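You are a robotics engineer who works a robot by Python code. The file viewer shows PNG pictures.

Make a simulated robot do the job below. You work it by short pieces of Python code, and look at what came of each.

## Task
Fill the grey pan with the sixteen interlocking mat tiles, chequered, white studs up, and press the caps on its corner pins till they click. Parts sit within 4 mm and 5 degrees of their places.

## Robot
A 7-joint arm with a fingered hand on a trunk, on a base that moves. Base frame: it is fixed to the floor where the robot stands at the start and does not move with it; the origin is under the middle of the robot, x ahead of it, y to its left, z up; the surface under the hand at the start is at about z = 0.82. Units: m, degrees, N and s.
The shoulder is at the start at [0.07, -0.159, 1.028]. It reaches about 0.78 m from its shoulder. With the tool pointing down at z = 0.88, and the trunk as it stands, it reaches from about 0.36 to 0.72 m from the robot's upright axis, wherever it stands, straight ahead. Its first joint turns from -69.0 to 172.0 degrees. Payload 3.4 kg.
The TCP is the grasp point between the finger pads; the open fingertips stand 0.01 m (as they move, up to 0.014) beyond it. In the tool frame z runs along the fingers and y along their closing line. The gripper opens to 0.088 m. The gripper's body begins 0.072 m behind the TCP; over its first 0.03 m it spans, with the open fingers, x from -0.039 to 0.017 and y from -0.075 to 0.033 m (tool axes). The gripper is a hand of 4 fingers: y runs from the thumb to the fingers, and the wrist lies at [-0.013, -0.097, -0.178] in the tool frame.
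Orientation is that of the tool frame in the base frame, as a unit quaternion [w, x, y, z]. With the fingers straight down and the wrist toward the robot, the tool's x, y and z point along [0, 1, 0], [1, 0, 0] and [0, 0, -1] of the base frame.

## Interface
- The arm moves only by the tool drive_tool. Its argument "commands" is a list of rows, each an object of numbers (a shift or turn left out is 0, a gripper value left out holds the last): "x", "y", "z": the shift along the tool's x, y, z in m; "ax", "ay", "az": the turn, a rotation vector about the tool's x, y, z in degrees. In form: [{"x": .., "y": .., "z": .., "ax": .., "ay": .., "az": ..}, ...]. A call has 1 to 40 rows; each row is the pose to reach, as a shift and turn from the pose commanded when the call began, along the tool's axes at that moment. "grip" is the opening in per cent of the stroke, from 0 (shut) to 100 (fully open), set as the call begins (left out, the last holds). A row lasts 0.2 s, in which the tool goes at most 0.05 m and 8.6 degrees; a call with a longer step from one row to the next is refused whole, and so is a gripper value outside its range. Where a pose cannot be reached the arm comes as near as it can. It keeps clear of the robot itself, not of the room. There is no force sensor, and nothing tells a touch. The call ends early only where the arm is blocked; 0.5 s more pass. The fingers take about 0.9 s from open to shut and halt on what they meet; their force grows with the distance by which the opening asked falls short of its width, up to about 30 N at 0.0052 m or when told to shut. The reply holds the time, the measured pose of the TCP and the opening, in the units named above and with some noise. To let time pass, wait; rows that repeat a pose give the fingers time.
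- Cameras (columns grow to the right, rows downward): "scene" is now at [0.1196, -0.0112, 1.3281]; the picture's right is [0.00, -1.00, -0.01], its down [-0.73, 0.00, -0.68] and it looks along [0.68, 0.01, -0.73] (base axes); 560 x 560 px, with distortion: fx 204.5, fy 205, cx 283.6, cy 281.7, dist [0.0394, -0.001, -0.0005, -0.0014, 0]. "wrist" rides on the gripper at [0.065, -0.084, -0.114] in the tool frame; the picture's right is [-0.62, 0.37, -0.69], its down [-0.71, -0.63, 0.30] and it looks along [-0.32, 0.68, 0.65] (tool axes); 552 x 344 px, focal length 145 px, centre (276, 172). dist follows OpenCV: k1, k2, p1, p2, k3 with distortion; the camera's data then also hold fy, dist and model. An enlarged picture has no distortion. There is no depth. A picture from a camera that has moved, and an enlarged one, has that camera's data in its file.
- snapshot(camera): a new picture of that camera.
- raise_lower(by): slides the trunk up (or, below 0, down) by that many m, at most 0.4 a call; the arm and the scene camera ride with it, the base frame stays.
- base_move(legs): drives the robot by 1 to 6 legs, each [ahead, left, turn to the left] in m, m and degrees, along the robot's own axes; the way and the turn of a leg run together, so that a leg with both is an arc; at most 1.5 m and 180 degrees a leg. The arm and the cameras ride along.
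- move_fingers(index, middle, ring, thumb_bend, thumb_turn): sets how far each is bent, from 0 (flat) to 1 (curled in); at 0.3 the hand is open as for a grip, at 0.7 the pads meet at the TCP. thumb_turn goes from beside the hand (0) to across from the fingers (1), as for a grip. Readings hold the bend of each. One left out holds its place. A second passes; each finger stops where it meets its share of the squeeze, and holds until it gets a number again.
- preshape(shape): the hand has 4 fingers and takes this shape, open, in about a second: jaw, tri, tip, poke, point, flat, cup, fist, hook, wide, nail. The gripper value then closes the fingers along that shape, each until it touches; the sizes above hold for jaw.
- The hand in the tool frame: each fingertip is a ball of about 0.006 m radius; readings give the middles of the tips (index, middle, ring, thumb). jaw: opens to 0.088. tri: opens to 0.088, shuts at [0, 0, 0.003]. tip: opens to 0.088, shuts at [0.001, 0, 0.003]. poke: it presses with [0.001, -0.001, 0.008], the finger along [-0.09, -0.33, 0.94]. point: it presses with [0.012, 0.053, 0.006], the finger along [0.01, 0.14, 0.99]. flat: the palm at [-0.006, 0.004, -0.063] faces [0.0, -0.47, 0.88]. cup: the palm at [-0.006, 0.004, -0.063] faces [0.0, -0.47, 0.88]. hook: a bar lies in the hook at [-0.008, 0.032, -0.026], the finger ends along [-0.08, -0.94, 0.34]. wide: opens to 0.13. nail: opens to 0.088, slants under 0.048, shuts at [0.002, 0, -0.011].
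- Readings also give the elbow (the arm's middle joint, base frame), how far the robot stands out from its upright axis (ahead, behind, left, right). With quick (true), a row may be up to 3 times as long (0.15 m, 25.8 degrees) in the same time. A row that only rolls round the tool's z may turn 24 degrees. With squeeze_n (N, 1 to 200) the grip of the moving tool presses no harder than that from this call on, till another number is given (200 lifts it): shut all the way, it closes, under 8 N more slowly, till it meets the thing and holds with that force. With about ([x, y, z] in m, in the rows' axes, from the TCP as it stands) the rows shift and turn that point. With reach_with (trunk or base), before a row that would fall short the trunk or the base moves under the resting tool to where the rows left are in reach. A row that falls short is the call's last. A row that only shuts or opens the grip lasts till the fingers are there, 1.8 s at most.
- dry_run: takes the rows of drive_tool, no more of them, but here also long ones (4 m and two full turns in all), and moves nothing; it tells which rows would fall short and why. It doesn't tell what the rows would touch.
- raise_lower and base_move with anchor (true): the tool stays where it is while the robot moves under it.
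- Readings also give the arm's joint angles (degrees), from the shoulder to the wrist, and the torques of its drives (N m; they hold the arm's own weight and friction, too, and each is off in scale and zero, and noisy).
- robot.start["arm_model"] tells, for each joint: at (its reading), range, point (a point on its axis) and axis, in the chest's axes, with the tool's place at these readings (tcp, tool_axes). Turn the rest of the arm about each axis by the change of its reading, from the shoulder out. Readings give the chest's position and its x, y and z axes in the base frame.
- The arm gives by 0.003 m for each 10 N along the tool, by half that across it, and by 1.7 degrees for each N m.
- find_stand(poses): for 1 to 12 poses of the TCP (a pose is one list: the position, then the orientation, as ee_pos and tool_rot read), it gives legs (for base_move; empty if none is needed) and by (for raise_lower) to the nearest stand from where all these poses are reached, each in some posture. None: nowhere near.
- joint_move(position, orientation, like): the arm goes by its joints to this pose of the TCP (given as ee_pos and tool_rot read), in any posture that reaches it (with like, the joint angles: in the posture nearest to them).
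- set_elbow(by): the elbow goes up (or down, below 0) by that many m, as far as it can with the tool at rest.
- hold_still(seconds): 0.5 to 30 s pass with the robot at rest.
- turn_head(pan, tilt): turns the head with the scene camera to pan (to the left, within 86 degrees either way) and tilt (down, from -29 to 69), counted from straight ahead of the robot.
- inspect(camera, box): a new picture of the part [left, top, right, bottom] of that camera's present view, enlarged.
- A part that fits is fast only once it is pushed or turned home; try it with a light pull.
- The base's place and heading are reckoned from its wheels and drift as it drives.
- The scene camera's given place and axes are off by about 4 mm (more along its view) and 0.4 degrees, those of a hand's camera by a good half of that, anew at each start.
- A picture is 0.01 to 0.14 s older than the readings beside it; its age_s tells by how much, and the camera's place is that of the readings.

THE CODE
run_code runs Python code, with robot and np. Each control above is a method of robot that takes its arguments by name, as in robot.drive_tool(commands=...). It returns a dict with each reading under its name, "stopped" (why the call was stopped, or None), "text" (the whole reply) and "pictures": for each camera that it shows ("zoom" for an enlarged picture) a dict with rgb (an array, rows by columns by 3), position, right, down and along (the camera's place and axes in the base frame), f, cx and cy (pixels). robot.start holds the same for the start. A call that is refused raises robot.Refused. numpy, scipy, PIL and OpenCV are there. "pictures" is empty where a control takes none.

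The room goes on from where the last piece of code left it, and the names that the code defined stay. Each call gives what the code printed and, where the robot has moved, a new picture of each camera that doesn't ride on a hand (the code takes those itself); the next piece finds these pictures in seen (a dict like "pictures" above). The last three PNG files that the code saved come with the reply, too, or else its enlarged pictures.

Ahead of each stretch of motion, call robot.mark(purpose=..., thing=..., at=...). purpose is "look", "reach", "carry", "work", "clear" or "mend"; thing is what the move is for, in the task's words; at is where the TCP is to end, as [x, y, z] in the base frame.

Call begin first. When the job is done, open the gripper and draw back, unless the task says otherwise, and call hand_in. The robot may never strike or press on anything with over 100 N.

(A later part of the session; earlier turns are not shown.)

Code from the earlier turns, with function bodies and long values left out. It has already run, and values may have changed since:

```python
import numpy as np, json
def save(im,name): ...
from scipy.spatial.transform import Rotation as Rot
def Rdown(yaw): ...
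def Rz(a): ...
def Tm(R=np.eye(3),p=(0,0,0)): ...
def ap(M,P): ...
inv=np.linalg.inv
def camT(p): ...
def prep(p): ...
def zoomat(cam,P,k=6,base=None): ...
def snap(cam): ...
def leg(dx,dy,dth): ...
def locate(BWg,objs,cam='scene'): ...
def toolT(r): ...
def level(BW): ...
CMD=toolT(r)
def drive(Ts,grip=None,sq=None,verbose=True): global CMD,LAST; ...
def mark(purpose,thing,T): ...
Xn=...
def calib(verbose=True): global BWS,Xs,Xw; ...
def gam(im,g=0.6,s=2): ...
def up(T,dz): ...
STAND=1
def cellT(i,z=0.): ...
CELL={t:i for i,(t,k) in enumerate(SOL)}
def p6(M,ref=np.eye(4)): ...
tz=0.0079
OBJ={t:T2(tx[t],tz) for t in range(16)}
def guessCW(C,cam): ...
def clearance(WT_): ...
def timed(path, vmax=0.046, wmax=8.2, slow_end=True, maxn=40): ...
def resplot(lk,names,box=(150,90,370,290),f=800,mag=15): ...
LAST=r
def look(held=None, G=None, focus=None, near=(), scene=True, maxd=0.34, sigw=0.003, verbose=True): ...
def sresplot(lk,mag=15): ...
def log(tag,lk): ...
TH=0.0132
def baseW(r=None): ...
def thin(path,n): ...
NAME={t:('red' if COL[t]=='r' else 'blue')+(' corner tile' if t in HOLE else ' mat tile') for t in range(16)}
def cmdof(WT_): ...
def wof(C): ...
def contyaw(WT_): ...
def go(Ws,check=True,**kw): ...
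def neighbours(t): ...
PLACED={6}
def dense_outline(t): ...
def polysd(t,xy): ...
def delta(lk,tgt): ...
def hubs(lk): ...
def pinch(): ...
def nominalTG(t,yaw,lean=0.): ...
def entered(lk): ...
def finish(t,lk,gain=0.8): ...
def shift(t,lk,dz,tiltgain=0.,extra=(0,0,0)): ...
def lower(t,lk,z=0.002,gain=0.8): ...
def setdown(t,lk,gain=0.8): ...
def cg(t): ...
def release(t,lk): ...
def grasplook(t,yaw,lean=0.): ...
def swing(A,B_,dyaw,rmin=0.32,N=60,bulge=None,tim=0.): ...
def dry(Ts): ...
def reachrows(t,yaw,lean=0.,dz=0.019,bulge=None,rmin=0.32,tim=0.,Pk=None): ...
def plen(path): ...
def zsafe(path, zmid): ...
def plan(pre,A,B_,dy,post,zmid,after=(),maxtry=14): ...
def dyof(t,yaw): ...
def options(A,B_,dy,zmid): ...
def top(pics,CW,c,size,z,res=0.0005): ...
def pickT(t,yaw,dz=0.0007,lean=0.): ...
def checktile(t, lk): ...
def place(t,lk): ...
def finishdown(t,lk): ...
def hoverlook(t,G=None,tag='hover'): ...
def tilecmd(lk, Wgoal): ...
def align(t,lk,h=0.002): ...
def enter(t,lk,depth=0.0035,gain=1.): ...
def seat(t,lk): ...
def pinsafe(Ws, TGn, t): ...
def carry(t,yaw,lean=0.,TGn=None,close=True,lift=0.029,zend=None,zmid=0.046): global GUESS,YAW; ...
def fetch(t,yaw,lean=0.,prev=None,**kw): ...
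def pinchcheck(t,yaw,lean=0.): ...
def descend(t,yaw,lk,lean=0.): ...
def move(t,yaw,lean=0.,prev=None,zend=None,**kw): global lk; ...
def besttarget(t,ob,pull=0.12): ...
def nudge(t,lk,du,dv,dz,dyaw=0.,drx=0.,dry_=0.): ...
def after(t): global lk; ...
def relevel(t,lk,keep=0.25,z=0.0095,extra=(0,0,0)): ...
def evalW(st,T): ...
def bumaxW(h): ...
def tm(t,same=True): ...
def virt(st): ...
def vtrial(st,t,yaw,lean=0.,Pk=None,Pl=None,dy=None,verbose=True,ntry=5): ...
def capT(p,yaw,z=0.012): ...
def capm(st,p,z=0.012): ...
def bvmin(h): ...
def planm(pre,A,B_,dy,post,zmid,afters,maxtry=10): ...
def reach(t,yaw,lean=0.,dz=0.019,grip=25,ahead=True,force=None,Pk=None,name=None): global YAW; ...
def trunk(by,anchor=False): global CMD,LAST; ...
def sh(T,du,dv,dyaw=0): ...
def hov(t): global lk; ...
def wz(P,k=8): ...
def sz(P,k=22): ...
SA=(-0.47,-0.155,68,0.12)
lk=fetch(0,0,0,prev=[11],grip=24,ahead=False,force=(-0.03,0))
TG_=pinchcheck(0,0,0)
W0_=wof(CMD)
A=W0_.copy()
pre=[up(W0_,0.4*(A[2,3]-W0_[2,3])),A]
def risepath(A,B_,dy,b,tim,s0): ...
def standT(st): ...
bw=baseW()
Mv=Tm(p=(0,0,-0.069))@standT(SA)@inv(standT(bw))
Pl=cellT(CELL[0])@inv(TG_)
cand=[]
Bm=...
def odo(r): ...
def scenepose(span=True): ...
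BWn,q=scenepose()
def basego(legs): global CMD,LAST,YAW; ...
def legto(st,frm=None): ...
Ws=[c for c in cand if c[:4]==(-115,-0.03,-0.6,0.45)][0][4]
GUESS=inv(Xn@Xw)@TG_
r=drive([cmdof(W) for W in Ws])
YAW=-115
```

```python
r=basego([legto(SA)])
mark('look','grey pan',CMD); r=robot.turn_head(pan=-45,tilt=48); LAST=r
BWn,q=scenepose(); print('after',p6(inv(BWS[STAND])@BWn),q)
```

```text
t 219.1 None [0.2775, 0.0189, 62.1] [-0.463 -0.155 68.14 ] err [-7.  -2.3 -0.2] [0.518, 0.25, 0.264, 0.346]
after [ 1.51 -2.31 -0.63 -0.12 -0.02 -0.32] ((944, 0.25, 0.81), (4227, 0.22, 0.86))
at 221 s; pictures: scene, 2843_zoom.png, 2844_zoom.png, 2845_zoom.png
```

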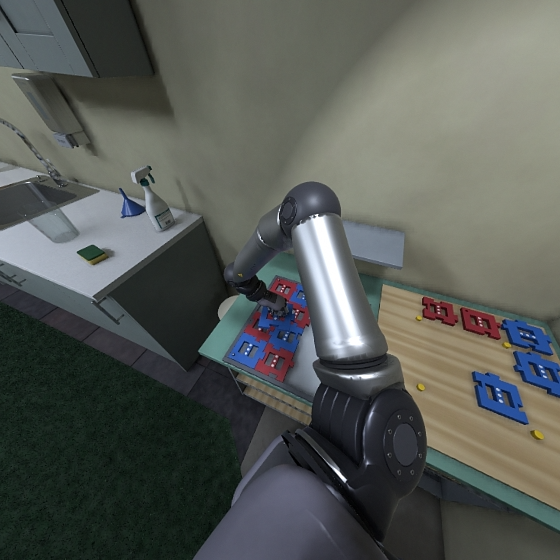

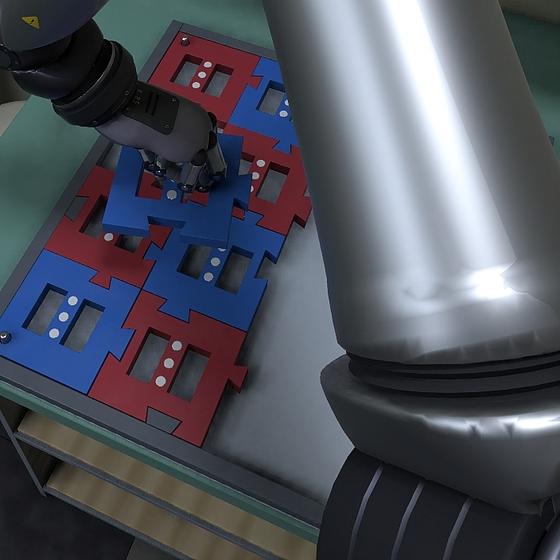

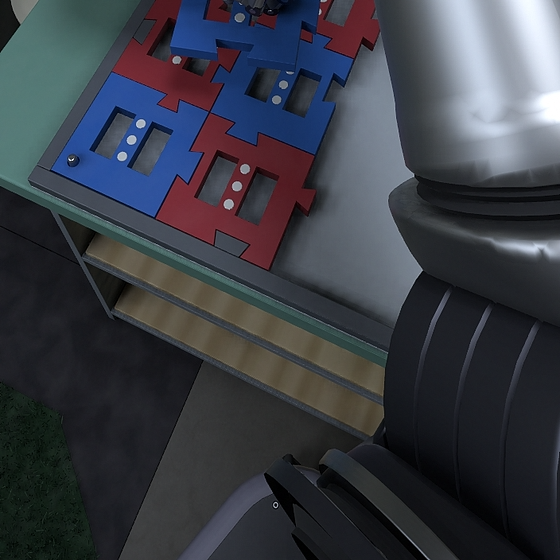

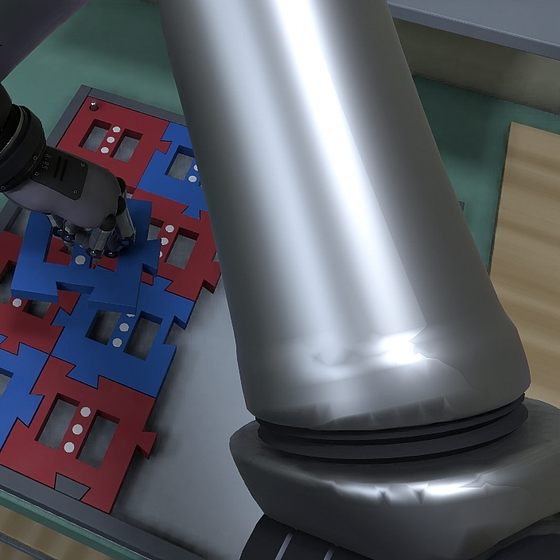

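```python
print(np.round((np.array(LAST['ee_pos'])-CMD[:3,3])*1000,1),p6(toolT(LAST),CMD))
D=inv(BWS[STAND])@BWn; BWS[STAND]=level(BWn); BWS[STAND][2,3]=0.83795
mark('carry',NAME[0],cmdof(Pl)); trunk(-0.069)
lk=look(0,GUESS,maxd=0.4,sigw=0.004); log('mid',lk); print(p6(lk['W'],cellT(CELL[0])),p6(Xn@Xw@lk['G'],TG_),p6(toolT(LAST),CMD))
```

```text
[-7.4 -3.6 -0.6] [-7.44 -3.6  -0.55 -0.22 -0.13 -0.35]
t 222.0 None trunk -0.06899999999999999 -0.06920000000000015 err [-7.  -3.7  0. ]
{'w': (2573, 0.26, 0.92), 'wh': (621, 0.27, 0.86), 's': (1944, 0.15, 0.96), 'sh': (702, 0.13, 0.97)} kin [ 1.17 -0.11  0.69 -0.04 -0.02  0.01]
   seen-cmd [-5.95 -2.66  1.07 -0.16 -0.36 -0.35]
[-99.23 -63.46  46.97   0.89  -1.23  14.33] [ 1.38 -0.4  -0.11  0.66  1.03 -2.43] [-7.04 -3.7   0.05 -0.34 -0.13 -0.35]
at 222 s; pictures: scene, 2867_zoom.png, 2868_zoom.png, 2869_zoom.png
```

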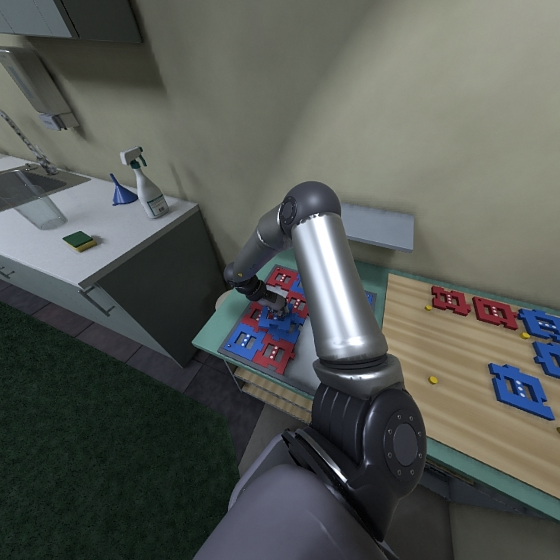

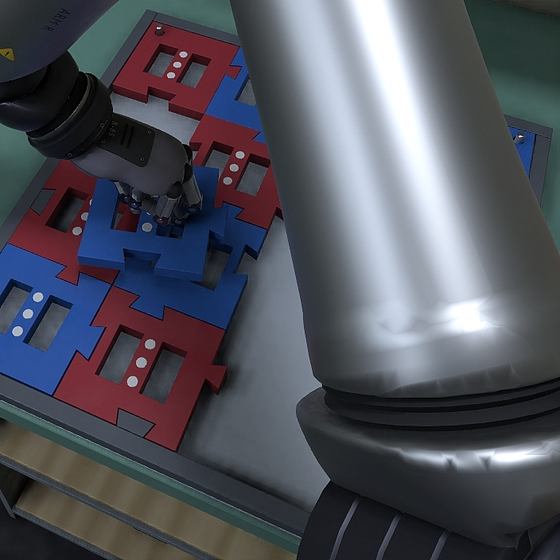

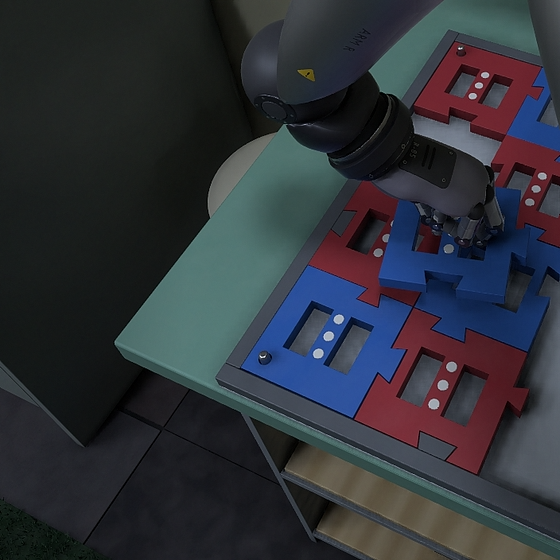

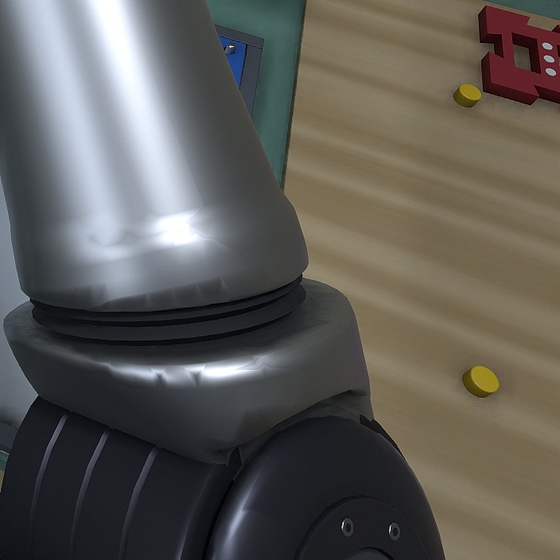

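```python
CMD=cmdof(lk['WT']); YAW=contyaw(lk['WT']); TG_=Xn@Xw@lk['G']; GUESS=lk['G']
def lastleg(t,TG_,dy):
    global YAW
    A=wof(CMD); Pl=cellT(CELL[t])@inv(TG_); E_=up(Pl,TH+0.014); p=swing(A,E_,dy,bulge=0,N=30)
    Ws=timed(p)+[up(Pl,TH+0.0075),up(Pl,TH+0.005)]; print(pinsafe(Ws,TG_,t),np.min([clearance(T) for T in Ws],0),dry([cmdof(W) for W in Ws+[Pl]]))
    r=go(Ws); YAW=contyaw(Pl); return r
lastleg(0,TG_,-14); lk=hov(0)
```

```text
1 [0.0810091  0.24921844 0.87279721] every row is in reach
t 224.4 stop None err [ 1.4  1.9 -3.2] [-0.1   0.15 -0.45] w 0.0086 q [100, 27, 16, 47, 138, 90, -25] chest z 1.1505
{'w': (2405, 0.24, 0.9), 'wh': (443, 0.08, 0.95), 's': (2309, 0.15, 0.96), 'sh': (666, 0.14, 0.97)} kin [ 1.2  -1.01  0.28 -0.11  0.09 -0.11]
   seen-cmd [ 1.44  2.41 -2.19 -0.14 -0.27  0.26]
tile [-0.4  -0.34 16.18  2.39 -0.3  -0.66] in hand [-1.31  0.57  0.16  2.54 -0.05  0.87] gaps {'pan': np.float64(-0.02), 14: np.float64(-0.4), 8: np.float64(1.52), 5: np.float64(-0.61), 15: np.float64(-0.35), 12: np.float64(1.53)}
   nb 14 [0.2  0.44 0.07] was [ 0.02  0.31 -0.04]
   nb 8 [-0.23  0.05 -0.16] was [-0.28 -0.07 -0.12]
   nb 5 [0.21 0.11 0.02] was [ 0.42 -0.12 -0.1 ]
   nb 15 [-0.81 -0.56  0.08] was [-0.64 -0.53  0.07]
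   nb 12 [-0.09 -0.1   0.04] was [ 0.05 -0.15  0.09]
target [-0.28 -0.05  0.08] off [-0.05  0.25 -0.73] {'pan': np.float64(0.73), 14: np.float64(0.21), 8: np.float64(0.98), 5: np.float64(0.32), 15: np.float64(0.17), 12: np.float64(0.89)}
at 224 s; pictures: scene, a.png
```

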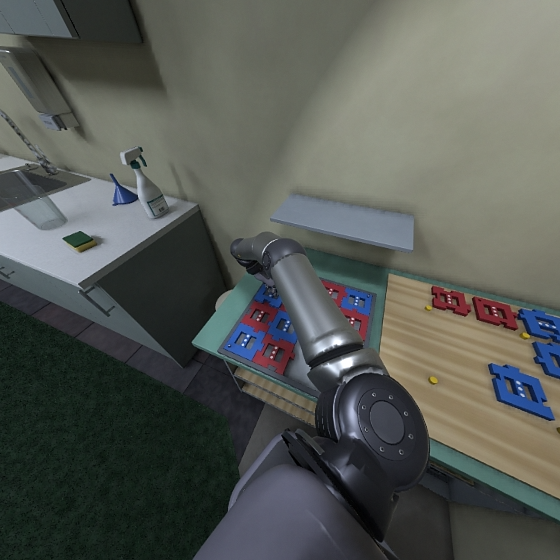

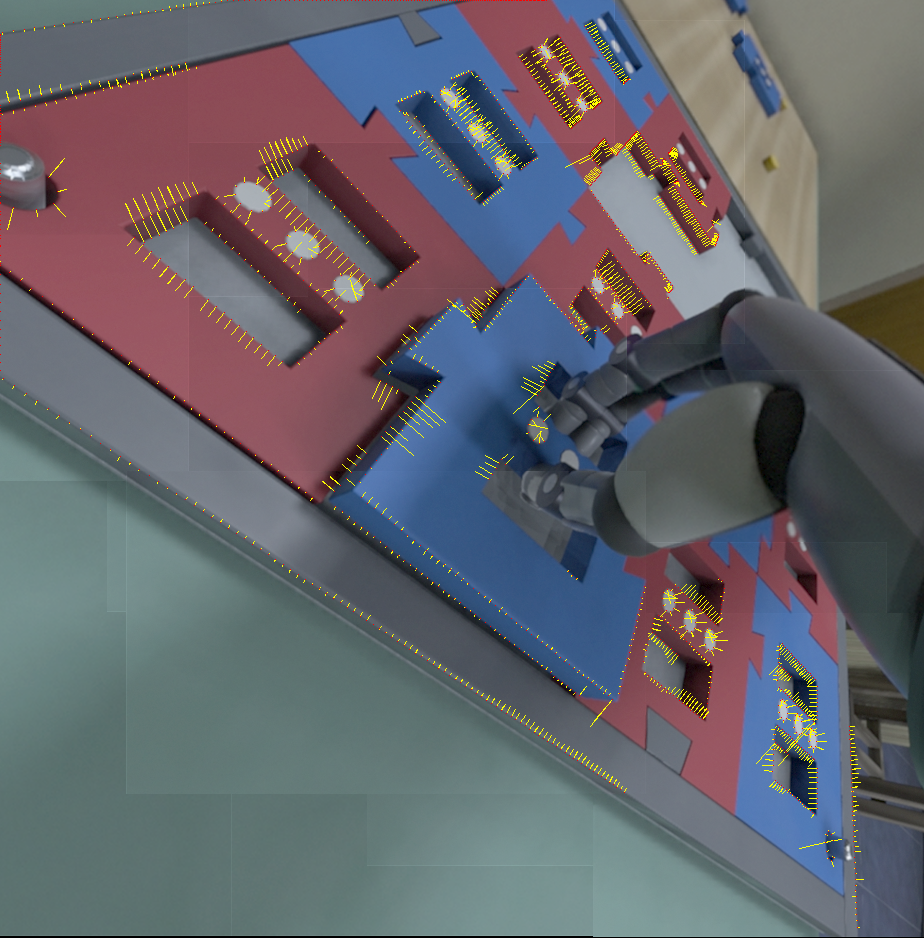

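```python
lk=align(0,lk,h=0.0022); print(np.round(delta(lk,besttarget(0,lk['ob'])),2)); save(sresplot(lk),'b.png')
```

```text
target [-0.28 -0.05  0.08] off [-0.05  0.25 -0.73]
t 225.2 stop None err [ 1.6  2.4 -2.4] [ 0.08 -0.03 -0.19] w 0.009 q [98, 26, 16, 42, 138, 94, -27] chest z 1.1505
{'w': (2934, 0.22, 0.93), 'wh': (291, 0.09, 0.95), 's': (2391, 0.14, 0.97), 'sh': (692, 0.14, 0.98)} kin [-0.24  0.03 -0.1  -0.12  0.16 -0.07]
   seen-cmd [ 2.21  2.43 -1.74  0.06  0.02 -0.01]
tile [-0.02  0.05 15.92  0.79  0.37 -1.39] in hand [-1.81  0.52  0.11  3.15 -0.19  2.05] gaps {'pan': np.float64(-0.67), 14: np.float64(-0.86), 8: np.float64(1.93), 5: np.float64(-1.26), 15: np.float64(-1.13), 12: np.float64(2.28)}
   nb 14 [0.22 0.43 0.06] was [ 0.02  0.31 -0.04]
   nb 8 [-0.2  -0.02 -0.13] was [-0.28 -0.07 -0.12]
   nb 5 [0.24 0.06 0.02] was [ 0.42 -0.12 -0.1 ]
   nb 15 [-0.77 -0.57  0.09] was [-0.64 -0.53  0.07]
   nb 12 [-0.09 -0.1  -0.05] was [ 0.05 -0.15  0.09]
[ 0.15  0.3  -1.47]
at 225 s; pictures: scene, b.png
```

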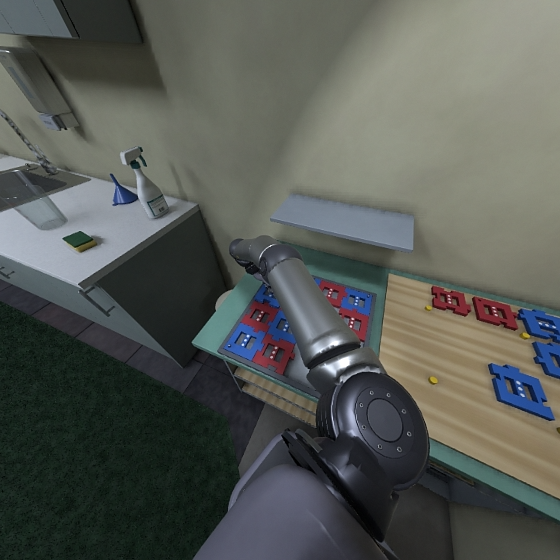

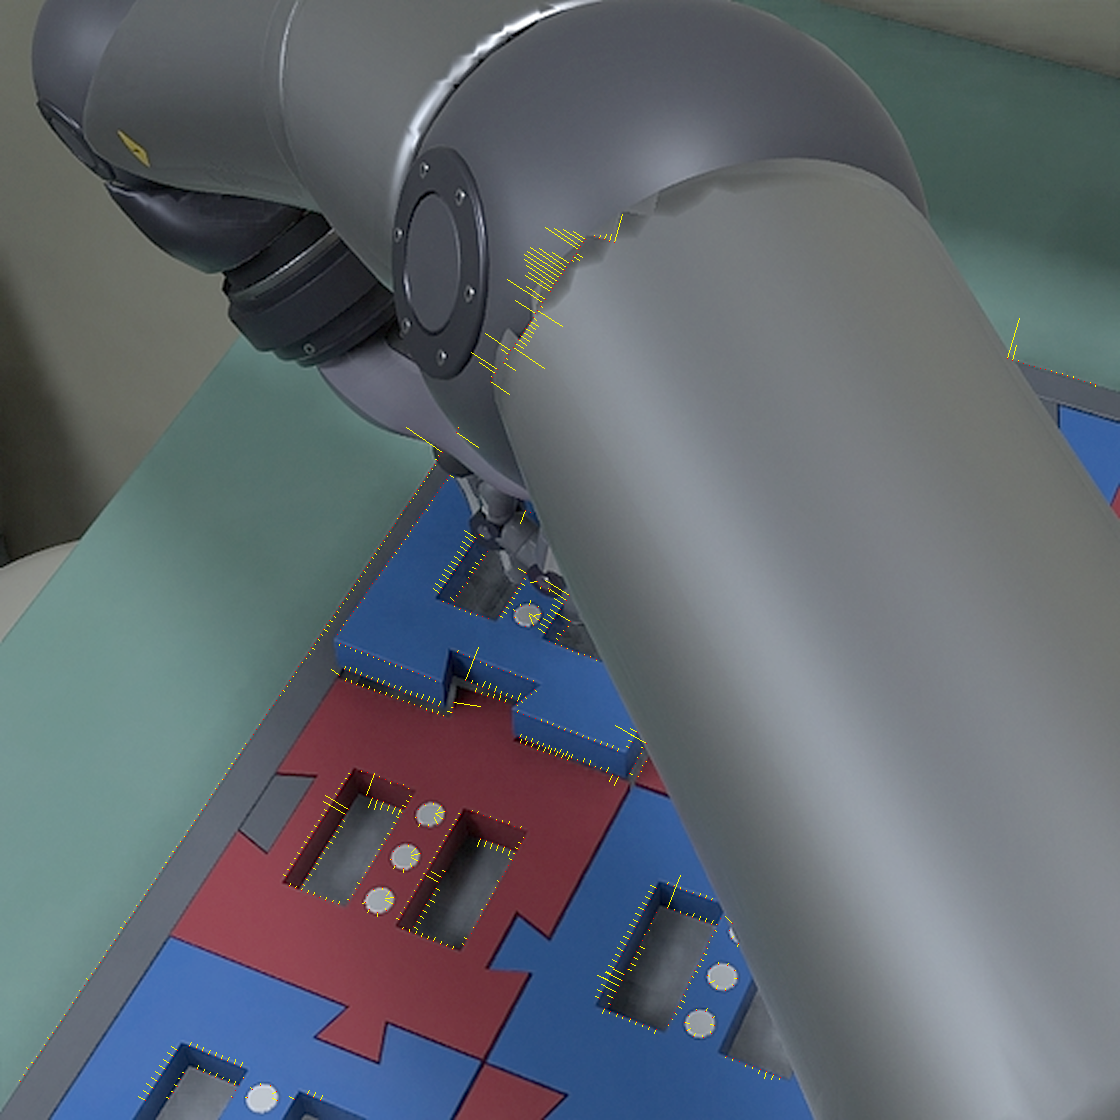

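```python
lk=align(0,lk,h=0.002); d=delta(lk,besttarget(0,lk['ob'])); print(np.round(d,2))
if abs(d[2])<0.45 and np.hypot(*d[:2])<0.8:
    lk=enter(0,lk); print(entered(lk))
save(sresplot(lk),'b.png')
```

```text
target [-0.25 -0.06  0.08] off [ 0.15  0.3  -1.47]
t 225.9 stop None err [ 0.9  1.7 -2.5] [ 0.25  0.17 -0.22] w 0.009 q [98, 25, 16, 43, 137, 93, -27] chest z 1.1505
{'w': (2257, 0.21, 0.92), 'wh': (206, 0.09, 0.93), 's': (2432, 0.14, 0.97), 'sh': (523, 0.11, 0.98)} kin [ 1.2   0.03  0.98 -0.14  0.06 -0.12]
   seen-cmd [ 2.32  2.25 -2.34  0.28 -0.1   0.14]
tile [ 0.2  -0.23 14.78  0.32  0.    0.13] in hand [-1.82  0.52  0.12  3.16 -0.19  2.03] gaps {'pan': np.float64(0.79), 14: np.float64(-0.09), 8: np.float64(0.67), 5: np.float64(0.26), 15: np.float64(-0.3), 12: np.float64(1.22)}
   nb 14 [0.27 0.41 0.13] was [ 0.02  0.31 -0.04]
   nb 8 [-0.21 -0.04 -0.11] was [-0.28 -0.07 -0.12]
   nb 5 [ 0.24  0.07 -0.11] was [ 0.42 -0.12 -0.1 ]
   nb 15 [-0.76 -0.58  0.09] was [-0.64 -0.53  0.07]
   nb 12 [-0.09 -0.11 -0.04] was [ 0.05 -0.15  0.09]
[ 0.42 -0.11  0.05]
target [-0.23 -0.05  0.08] off [ 0.42 -0.11  0.05]
t 226.7 stop None err [1.8 1.8 2. ] [ 0.39  0.29 -0.25] w 0.0089 q [97, 25, 16, 42, 137, 93, -27] chest z 1.1505
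[-0.0103, -0.0037, 0.9999]
{'w': (2639, 0.21, 0.93), 'wh': (208, 0.08, 0.94), 's': (2257, 0.15, 0.96), 'sh': (513, 0.11, 0.98)} kin [ 1.71 -0.26  1.28 -0.06  0.07 -0.12]
   seen-cmd [ 1.46  2.19  0.94  0.45 -0.21  0.24]
tile [-0.73 -0.14 13.43  0.36 -0.09  0.2 ] in hand [-1.73  0.49 -0.58  3.17 -0.21  2.03] gaps {'pan': np.float64(0.63), 14: np.float64(-0.31), 8: np.float64(1.4), 5: np.float64(-0.06), 15: np.float64(-0.11), 12: np.float64(0.67)}
   nb 14 [0.2  0.39 0.09] was [ 0.02  0.31 -0.04]
   nb 8 [-0.19 -0.06 -0.14] was [-0.28 -0.07 -0.12]
   nb 5 [ 0.2  0.  -0.1] was [ 0.42 -0.12 -0.1 ]
   nb 15 [-0.76 -0.58  0.08] was [-0.64 -0.53  0.07]
   nb 12 [-0.05 -0.15 -0.02] was [ 0.05 -0.15  0.09]
False
at 227 s; pictures: scene, b.png
```

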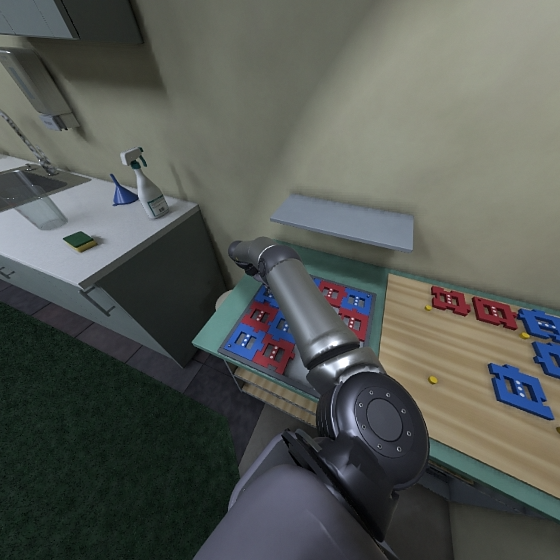

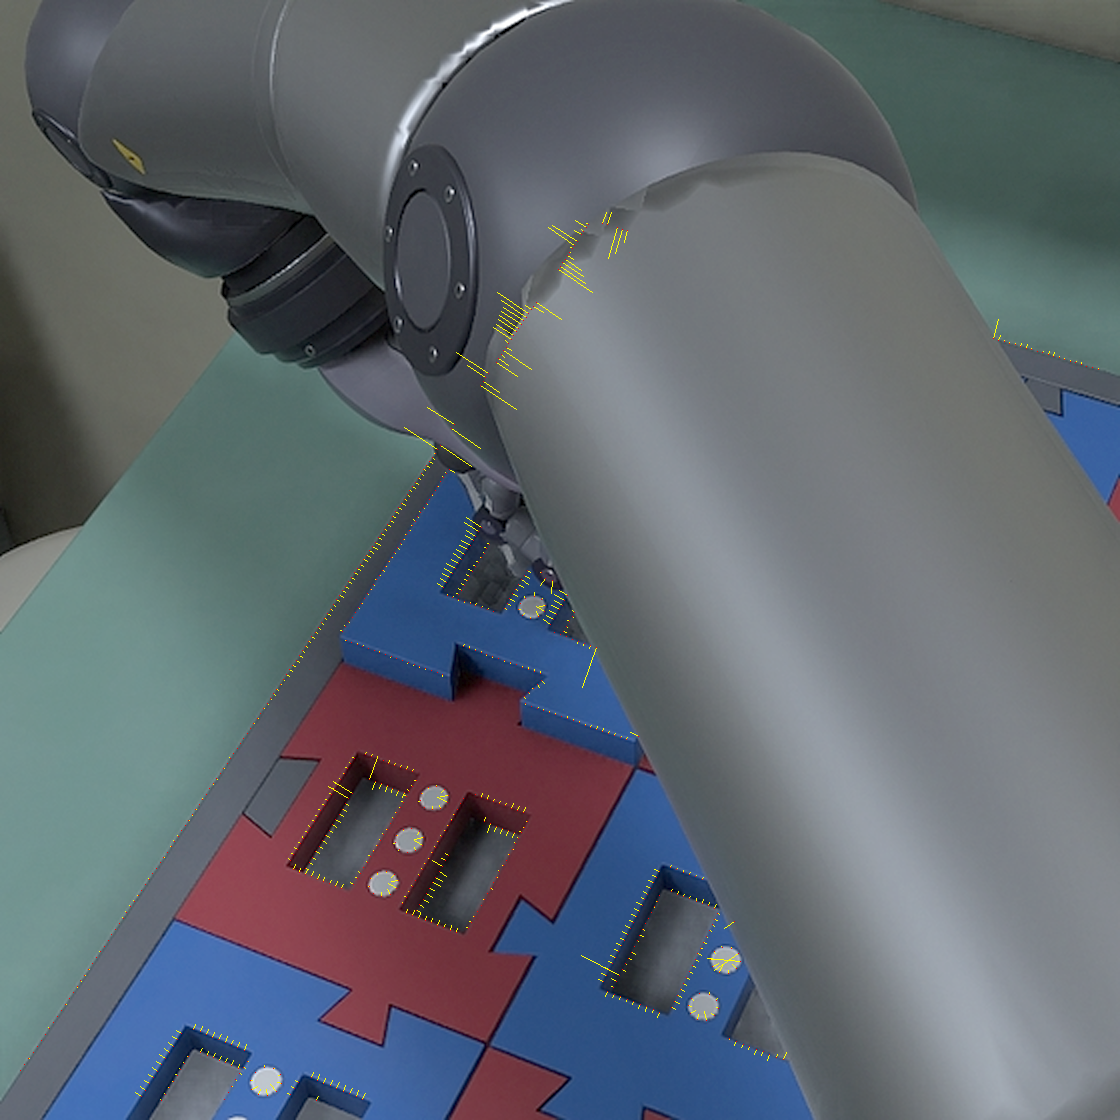

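```python
def nudges(t,lk,steps):
    rows=[]
    for du,dv,dz,*rr in steps:
        rr=list(rr)+[0,0,0]; g=lk['W'].copy(); g[:3,:3]=Rot.from_rotvec(np.radians([rr[1],rr[2],rr[0]])).as_matrix()@g[:3,:3]; g[:3,3]+=np.array([du,dv,dz])/1000
        rows.append(CMD@inv(lk['WT'])@g@inv(inv(lk['WT'])@lk['W']))
    r=drive(rows); print(r['chest axes'][2]); lk=hoverlook(t,lk['G'],'nudge'); print('entered',entered(lk),'off',np.round(delta(lk,besttarget(t,lk['ob'])),2)); return lk
lk=nudges(0,lk,[(0,0,2.2),(0.4,0.1,2.2,-0.05),(0.8,0.15,2.2,-0.1)]); save(sresplot(lk),'b.png')
```

```text
t 227.6 stop None err [ 0.6  1.6 -0.4] [ 0.49  0.05 -0.24] w 0.0085 q [97, 25, 16, 42, 137, 93, -27] chest z 1.1503
[-0.0101, -0.0037, 0.9999]
{'w': (2229, 0.2, 0.93), 'wh': (276, 0.09, 0.95), 's': (2279, 0.15, 0.96), 'sh': (513, 0.11, 0.98)} kin [ 0.95  0.38 -0.26 -0.12  0.06 -0.12]
   seen-cmd [ 0.36  1.95 -1.46  0.46 -0.09  0.23]
tile [-0.45 -0.59 12.85  3.04 -0.14  0.44] in hand [-1.15  0.85 -0.18  5.83 -0.04  1.65] gaps {'pan': np.float64(0.25), 14: np.float64(-0.28), 8: np.float64(1.33), 5: np.float64(0.33), 15: np.float64(-0.44), 12: np.float64(0.91)}
   nb 14 [0.22 0.4  0.06] was [ 0.02  0.31 -0.04]
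   nb 8 [-0.19 -0.06 -0.11] was [-0.28 -0.07 -0.12]
   nb 5 [ 0.24 -0.03 -0.11] was [ 0.42 -0.12 -0.1 ]
   nb 15 [-0.74 -0.57  0.08] was [-0.64 -0.53  0.07]
   nb 12 [-0.05 -0.15 -0.03] was [ 0.05 -0.15  0.09]
entered False off [-0.21  0.16  0.36]
at 228 s; pictures: scene, b.png
```

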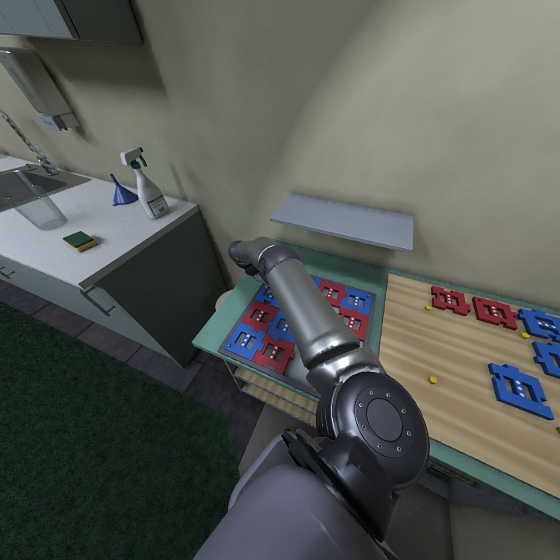

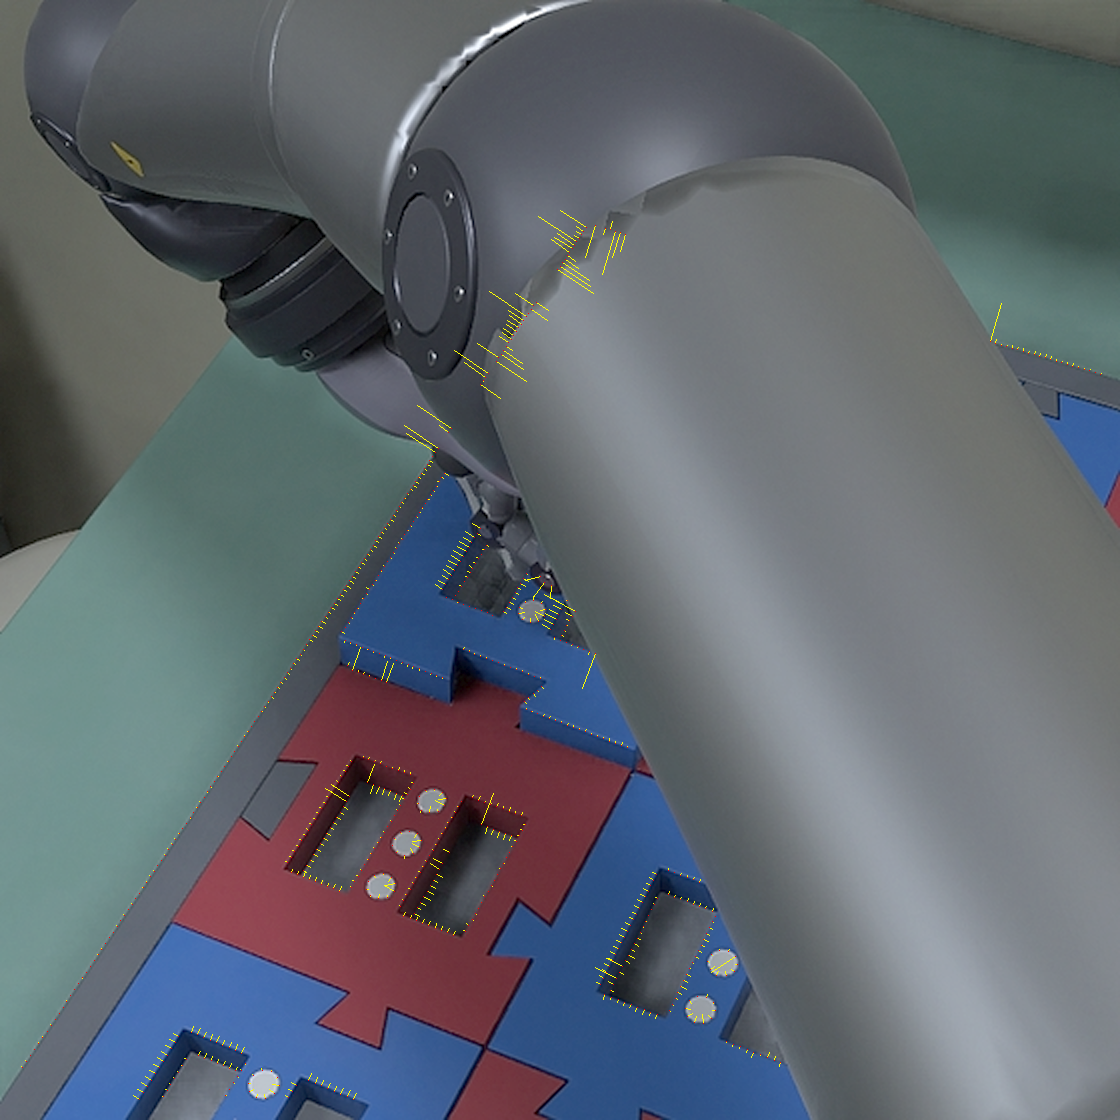

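```python
lk=nudges(0,lk,[(0,-0.1,0.3,-0.6),(0,-0.2,0.3,-1.3)]); save(sresplot(lk),'b.png')
```

```text
t 228.2 stop None err [ 1.2  1.8 -0.6] [ 0.24 -0.13 -0.28] w 0.0084 q [96, 25, 17, 40, 138, 95, -27] chest z 1.1503
[-0.0098, -0.0033, 0.9999]
{'w': (2243, 0.22, 0.92), 'wh': (295, 0.09, 0.97), 's': (2284, 0.14, 0.96), 'sh': (484, 0.12, 0.97)} kin [ 1.53  0.39 -0.25 -0.08 -0.    0.03]
   seen-cmd [ 0.83  2.16 -1.6   0.12  0.07  0.21]
tile [-0.2  -0.55 12.92  2.74 -0.1   0.45] in hand [-1.36  0.82 -0.07  5.86  0.09  0.32] gaps {'pan': np.float64(0.27), 14: np.float64(-0.04), 8: np.float64(1.21), 5: np.float64(0.39), 15: np.float64(-0.31), 12: np.float64(1.11)}
   nb 14 [0.22 0.42 0.05] was [ 0.02  0.31 -0.04]
   nb 8 [-0.2  -0.07 -0.11] was [-0.28 -0.07 -0.12]
   nb 5 [ 0.24 -0.01 -0.01] was [ 0.42 -0.12 -0.1 ]
   nb 15 [-0.55 -0.43  0.14] was [-0.64 -0.53  0.07]
   nb 12 [-0.08 -0.13 -0.05] was [ 0.05 -0.15  0.09]
entered False off [-0.03  0.1   0.39]
at 228 s; pictures: scene, b.png
```

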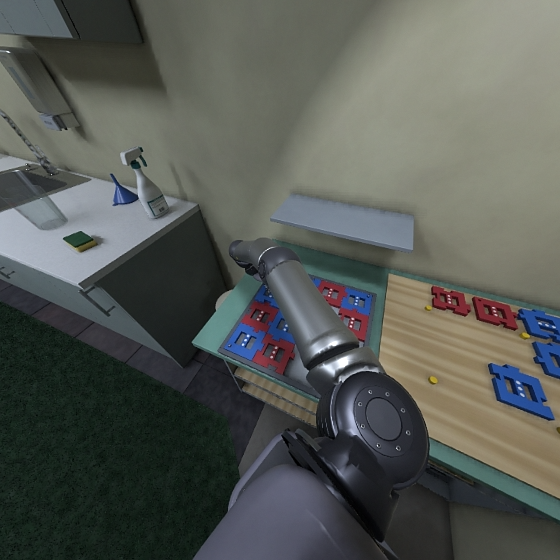

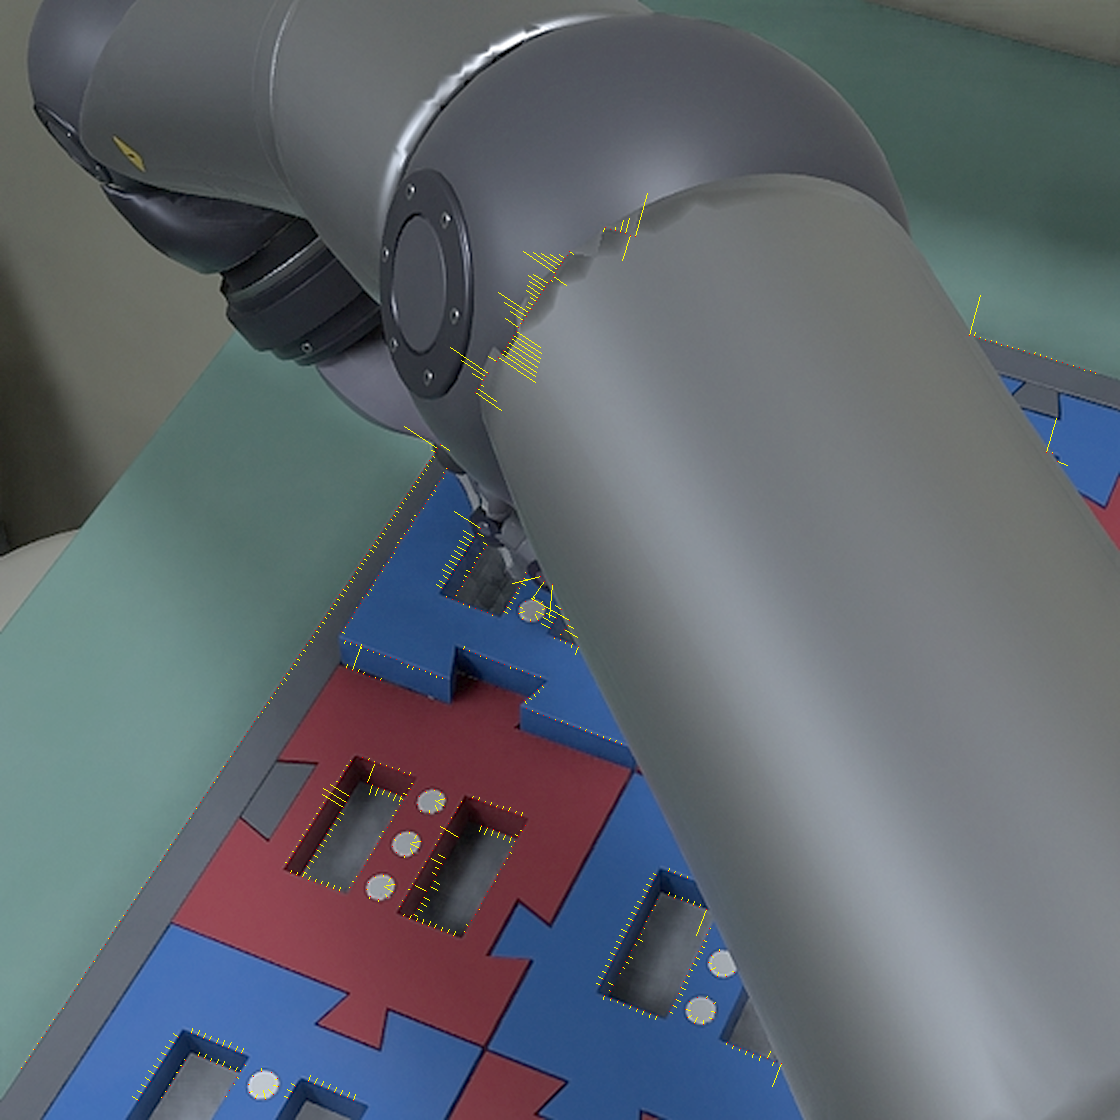

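```python
def closeups(t,lk,kw=8,ks=24):
    bW=prep(snap('wrist')); bS=snap('scene'); Cw=camT(bW); c=cellT(CELL[t])[:3,3]; ims=[]; ims2=[]
    for d in ((0.055,0),(0,0.05),(0,-0.055),(-0.045,0)):
        P=c+np.array([d[0],d[1],0.002])
        ims.append(gam(zoomat('wrist',ap(Cw@lk['CW'],P),kw,bW)['rgb'],0.55,1.2))
        if 's' in lk['cw']: ims2.append(gam(zoomat('scene',ap(camT(bS)@lk['cw']['s'],P),ks,bS)['rgb'],0.55,1))
    save(np.vstack([np.hstack(ims[:2]),np.hstack(ims[2:])]),'a.png')
    if ims2: save(np.vstack([np.hstack(ims2[:2]),np.hstack(ims2[2:])]),'b.png')
closeups(0,lk,kw=6)
def gapmap(t,lk,W=None):
    # gaps between the held tile's lower outline and its neighbours, per corner/flank
    W=lk['W'] if W is None else W; O=dense_outline(t); P=ap(W,np.c_[O,np.full(len(O),-TH)]); c=cellT(CELL[t])[:3,3]; out=[]
    for s in neighbours(t):
        q=ap(inv(lk['ob'][s]),P)[:,:2]; d=polysd(s,q)
        for i in np.where(d<0.00025)[0]: out.append((s,np.round((P[i]-c)*1000,1).tolist(),round(d[i]*1000,2)))
    return out
for o in gapmap(0,lk): print(o)
```

```text
(14, [-37.9, 10.8, 0.2], np.float64(0.23))
(14, [-41.9, 13.9, 0.3], np.float64(0.12))
(14, [-45.9, 12.5, 0.3], np.float64(0.11))
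(14, [-49.9, 11.1, 0.2], np.float64(0.1))
(14, [-49.9, 15.4, 0.4], np.float64(0.2))
(14, [-50.0, 19.6, 0.6], np.float64(0.17))
(14, [-50.0, 23.9, 0.8], np.float64(0.14))
(14, [-50.0, 28.1, 1.0], np.float64(0.11))
(14, [-50.1, 32.3, 1.2], np.float64(0.08))
(14, [-50.1, 36.6, 1.4], np.float64(0.05))
(14, [-50.2, 40.8, 1.6], np.float64(0.02))
(14, [-50.2, 45.0, 1.8], np.float64(-0.01))
(14, [-50.2, 49.3, 2.0], np.float64(-0.04))
(15, [49.9, -49.1, -2.5], np.float64(0.06))
(15, [53.4, 12.3, 0.4], np.float64(-0.21))
(15, [57.4, 13.7, 0.5], np.float64(-0.25))
(15, [61.4, 15.1, 0.5], np.float64(-0.29))
(15, [49.6, -14.4, -0.9], np.float64(0.25))
(15, [49.6, -18.7, -1.1], np.float64(0.23))
(15, [49.7, -23.0, -1.3], np.float64(0.2))
(15, [49.7, -27.4, -1.5], np.float64(0.18))
(15, [49.7, -31.7, -1.7], np.float64(0.15))
(15, [49.8, -36.1, -1.9], np.float64(0.13))
(15, [49.8, -40.4, -2.1], np.float64(0.11))
(15, [49.8, -44.8, -2.3], np.float64(0.08))
at 228 s; pictures: a.png, b.png
```

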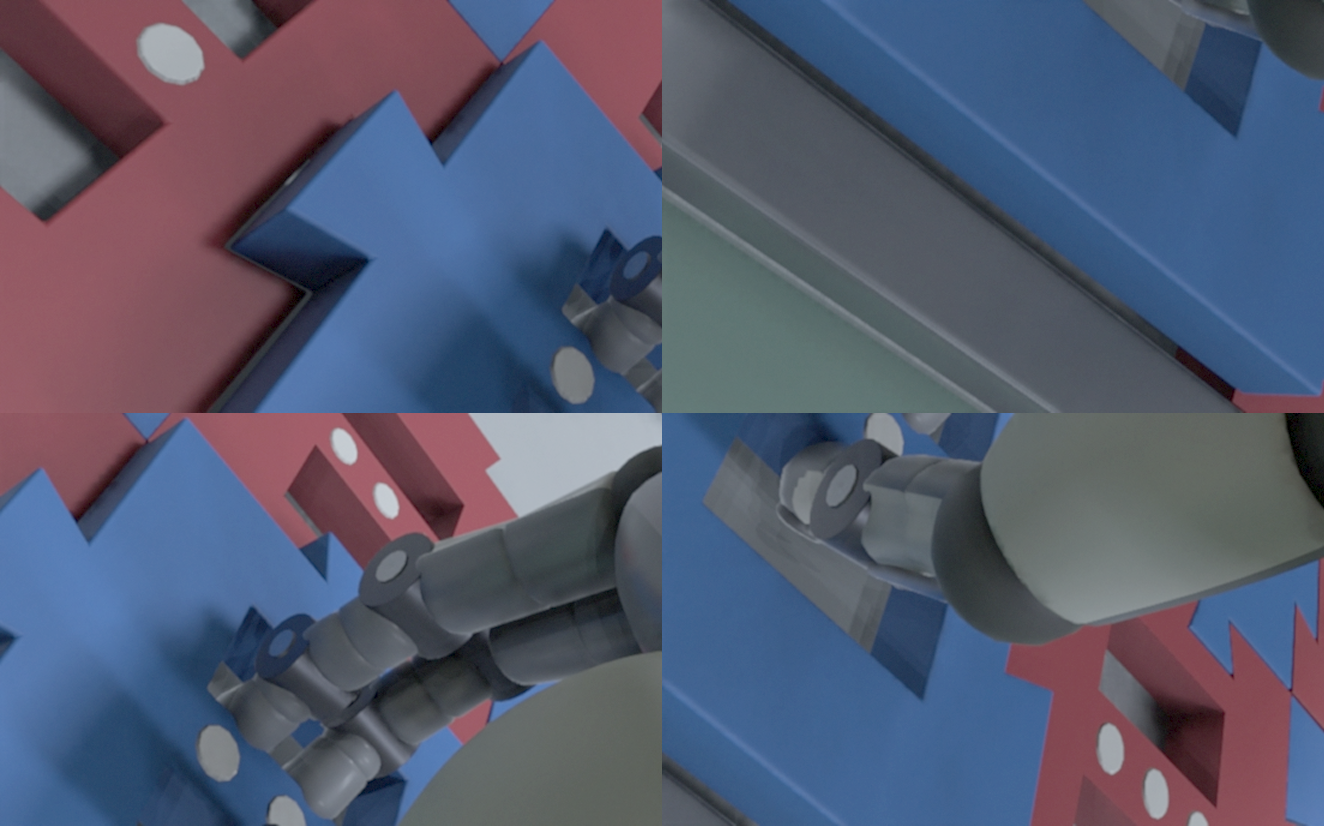

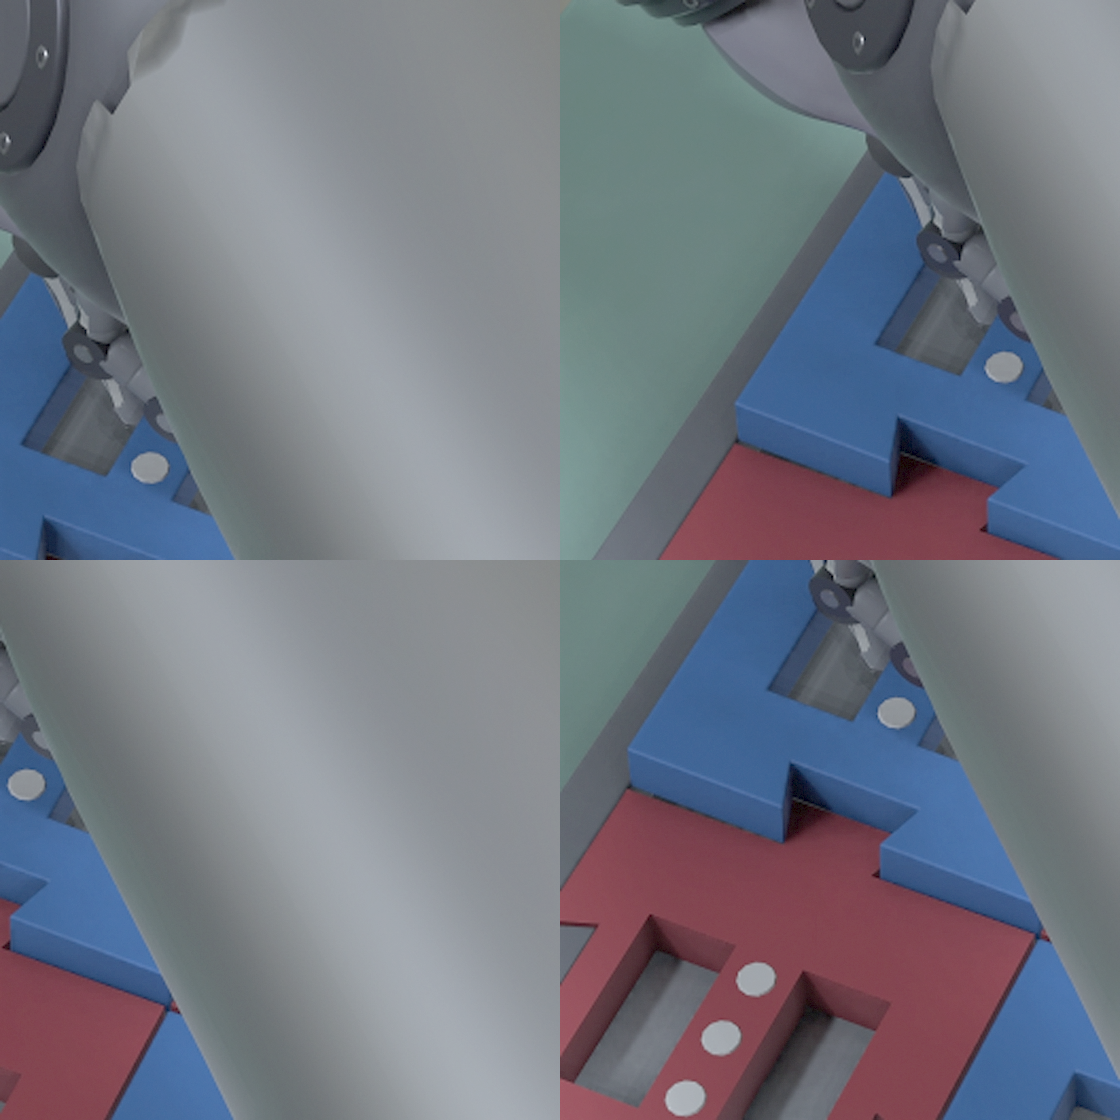

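```python
lk=nudges(0,lk,[(-0.2,-0.4,0.9,0,1.2),(-0.3,-0.5,0.9,0,1.5)])
for o in gapmap(0,lk): print(o)
save(sresplot(lk),'b.png')
```

```text
t 229.0 stop None err [ 0.4  1.9 -2.7] [ 0.01 -0.08 -0.04] w 0.0084 q [98, 26, 16, 43, 138, 93, -26] chest z 1.1507
[-0.0094, -0.0032, 1.0]
{'w': (2874, 0.22, 0.93), 'wh': (308, 0.07, 0.97), 's': (2312, 0.14, 0.97), 'sh': (522, 0.11, 0.98)} kin [ 0.91 -0.28  0.39 -0.08  0.03 -0.01]
   seen-cmd [ 1.61  2.57 -2.15 -0.04 -0.04 -0.04]
tile [ 0.4  -0.42 13.04  2.55 -0.09  0.39] in hand [-1.25  0.6   0.14  4.32  0.    0.15] gaps {'pan': np.float64(0.24), 14: np.float64(0.03), 8: np.float64(1.11), 5: np.float64(0.01), 15: np.float64(-0.26), 12: np.float64(1.61)}
   nb 14 [0.21 0.41 0.07] was [ 0.02  0.31 -0.04]
   nb 8 [-0.21 -0.01 -0.13] was [-0.28 -0.07 -0.12]
   nb 5 [ 0.25  0.03 -0.01] was [ 0.42 -0.12 -0.1 ]
   nb 15 [-0.17 -0.33  0.34] was [-0.64 -0.53  0.07]
   nb 12 [-0.04 -0.12 -0.05] was [ 0.05 -0.15  0.09]
entered False off [0.46 0.19 0.44]
(14, [-41.3, 14.0, 0.4], np.float64(0.04))
(14, [-45.3, 12.6, 0.3], np.float64(0.03))
(14, [-49.3, 11.3, 0.3], np.float64(0.02))
(5, [12.6, -53.3, -2.5], np.float64(0.08))
(5, [14.0, -57.3, -2.7], np.float64(0.03))
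(5, [15.4, -61.3, -2.9], np.float64(-0.01))
(15, [50.4, -49.1, -2.3], np.float64(0.06))
(15, [49.8, 45.8, 1.9], np.float64(0.15))
(15, [49.8, 41.4, 1.8], np.float64(0.14))
(15, [49.8, 37.1, 1.6], np.float64(0.14))
(15, [49.8, 32.7, 1.4], np.float64(0.14))
(15, [49.9, 28.4, 1.2], np.float64(0.13))
(15, [49.9, 24.0, 1.0], np.float64(0.13))
(15, [49.9, 19.7, 0.8], np.float64(0.12))
(15, [50.0, 15.3, 0.6], np.float64(0.12))
(15, [50.0, 11.0, 0.4], np.float64(0.12))
(15, [54.0, 12.4, 0.5], np.float64(-0.2))
(15, [58.0, 13.8, 0.5], np.float64(-0.22))
(15, [62.0, 15.1, 0.6], np.float64(-0.24))
(15, [62.0, 11.0, 0.4], np.float64(0.12))
(15, [62.0, 6.8, 0.2], np.float64(0.11))
(15, [62.1, 2.7, 0.0], np.float64(0.11))
(15, [62.1, -1.5, -0.1], np.float64(0.1))
(15, [62.1, -5.6, -0.3], np.float64(0.1))
(15, [62.1, -9.8, -0.5], np.float64(0.1))
(15, [62.2, -14.0, -0.7], np.float64(0.09))
(15, [50.2, -14.3, -0.7], np.float64(0.09))
(15, [50.2, -18.7, -0.9], np.float64(0.09))
(15, [50.2, -23.0, -1.1], np.float64(0.08))
(15, [50.3, -27.4, -1.3], np.float64(0.08))
(15, [50.3, -31.7, -1.5], np.float64(0.08))
(15, [50.3, -36.1, -1.7], np.float64(0.07))
(15, [50.3, -40.4, -1.9], np.float64(0.07))
(15, [50.4, -44.7, -2.1], np.float64(0.06))
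at 229 s; pictures: scene, b.png
```

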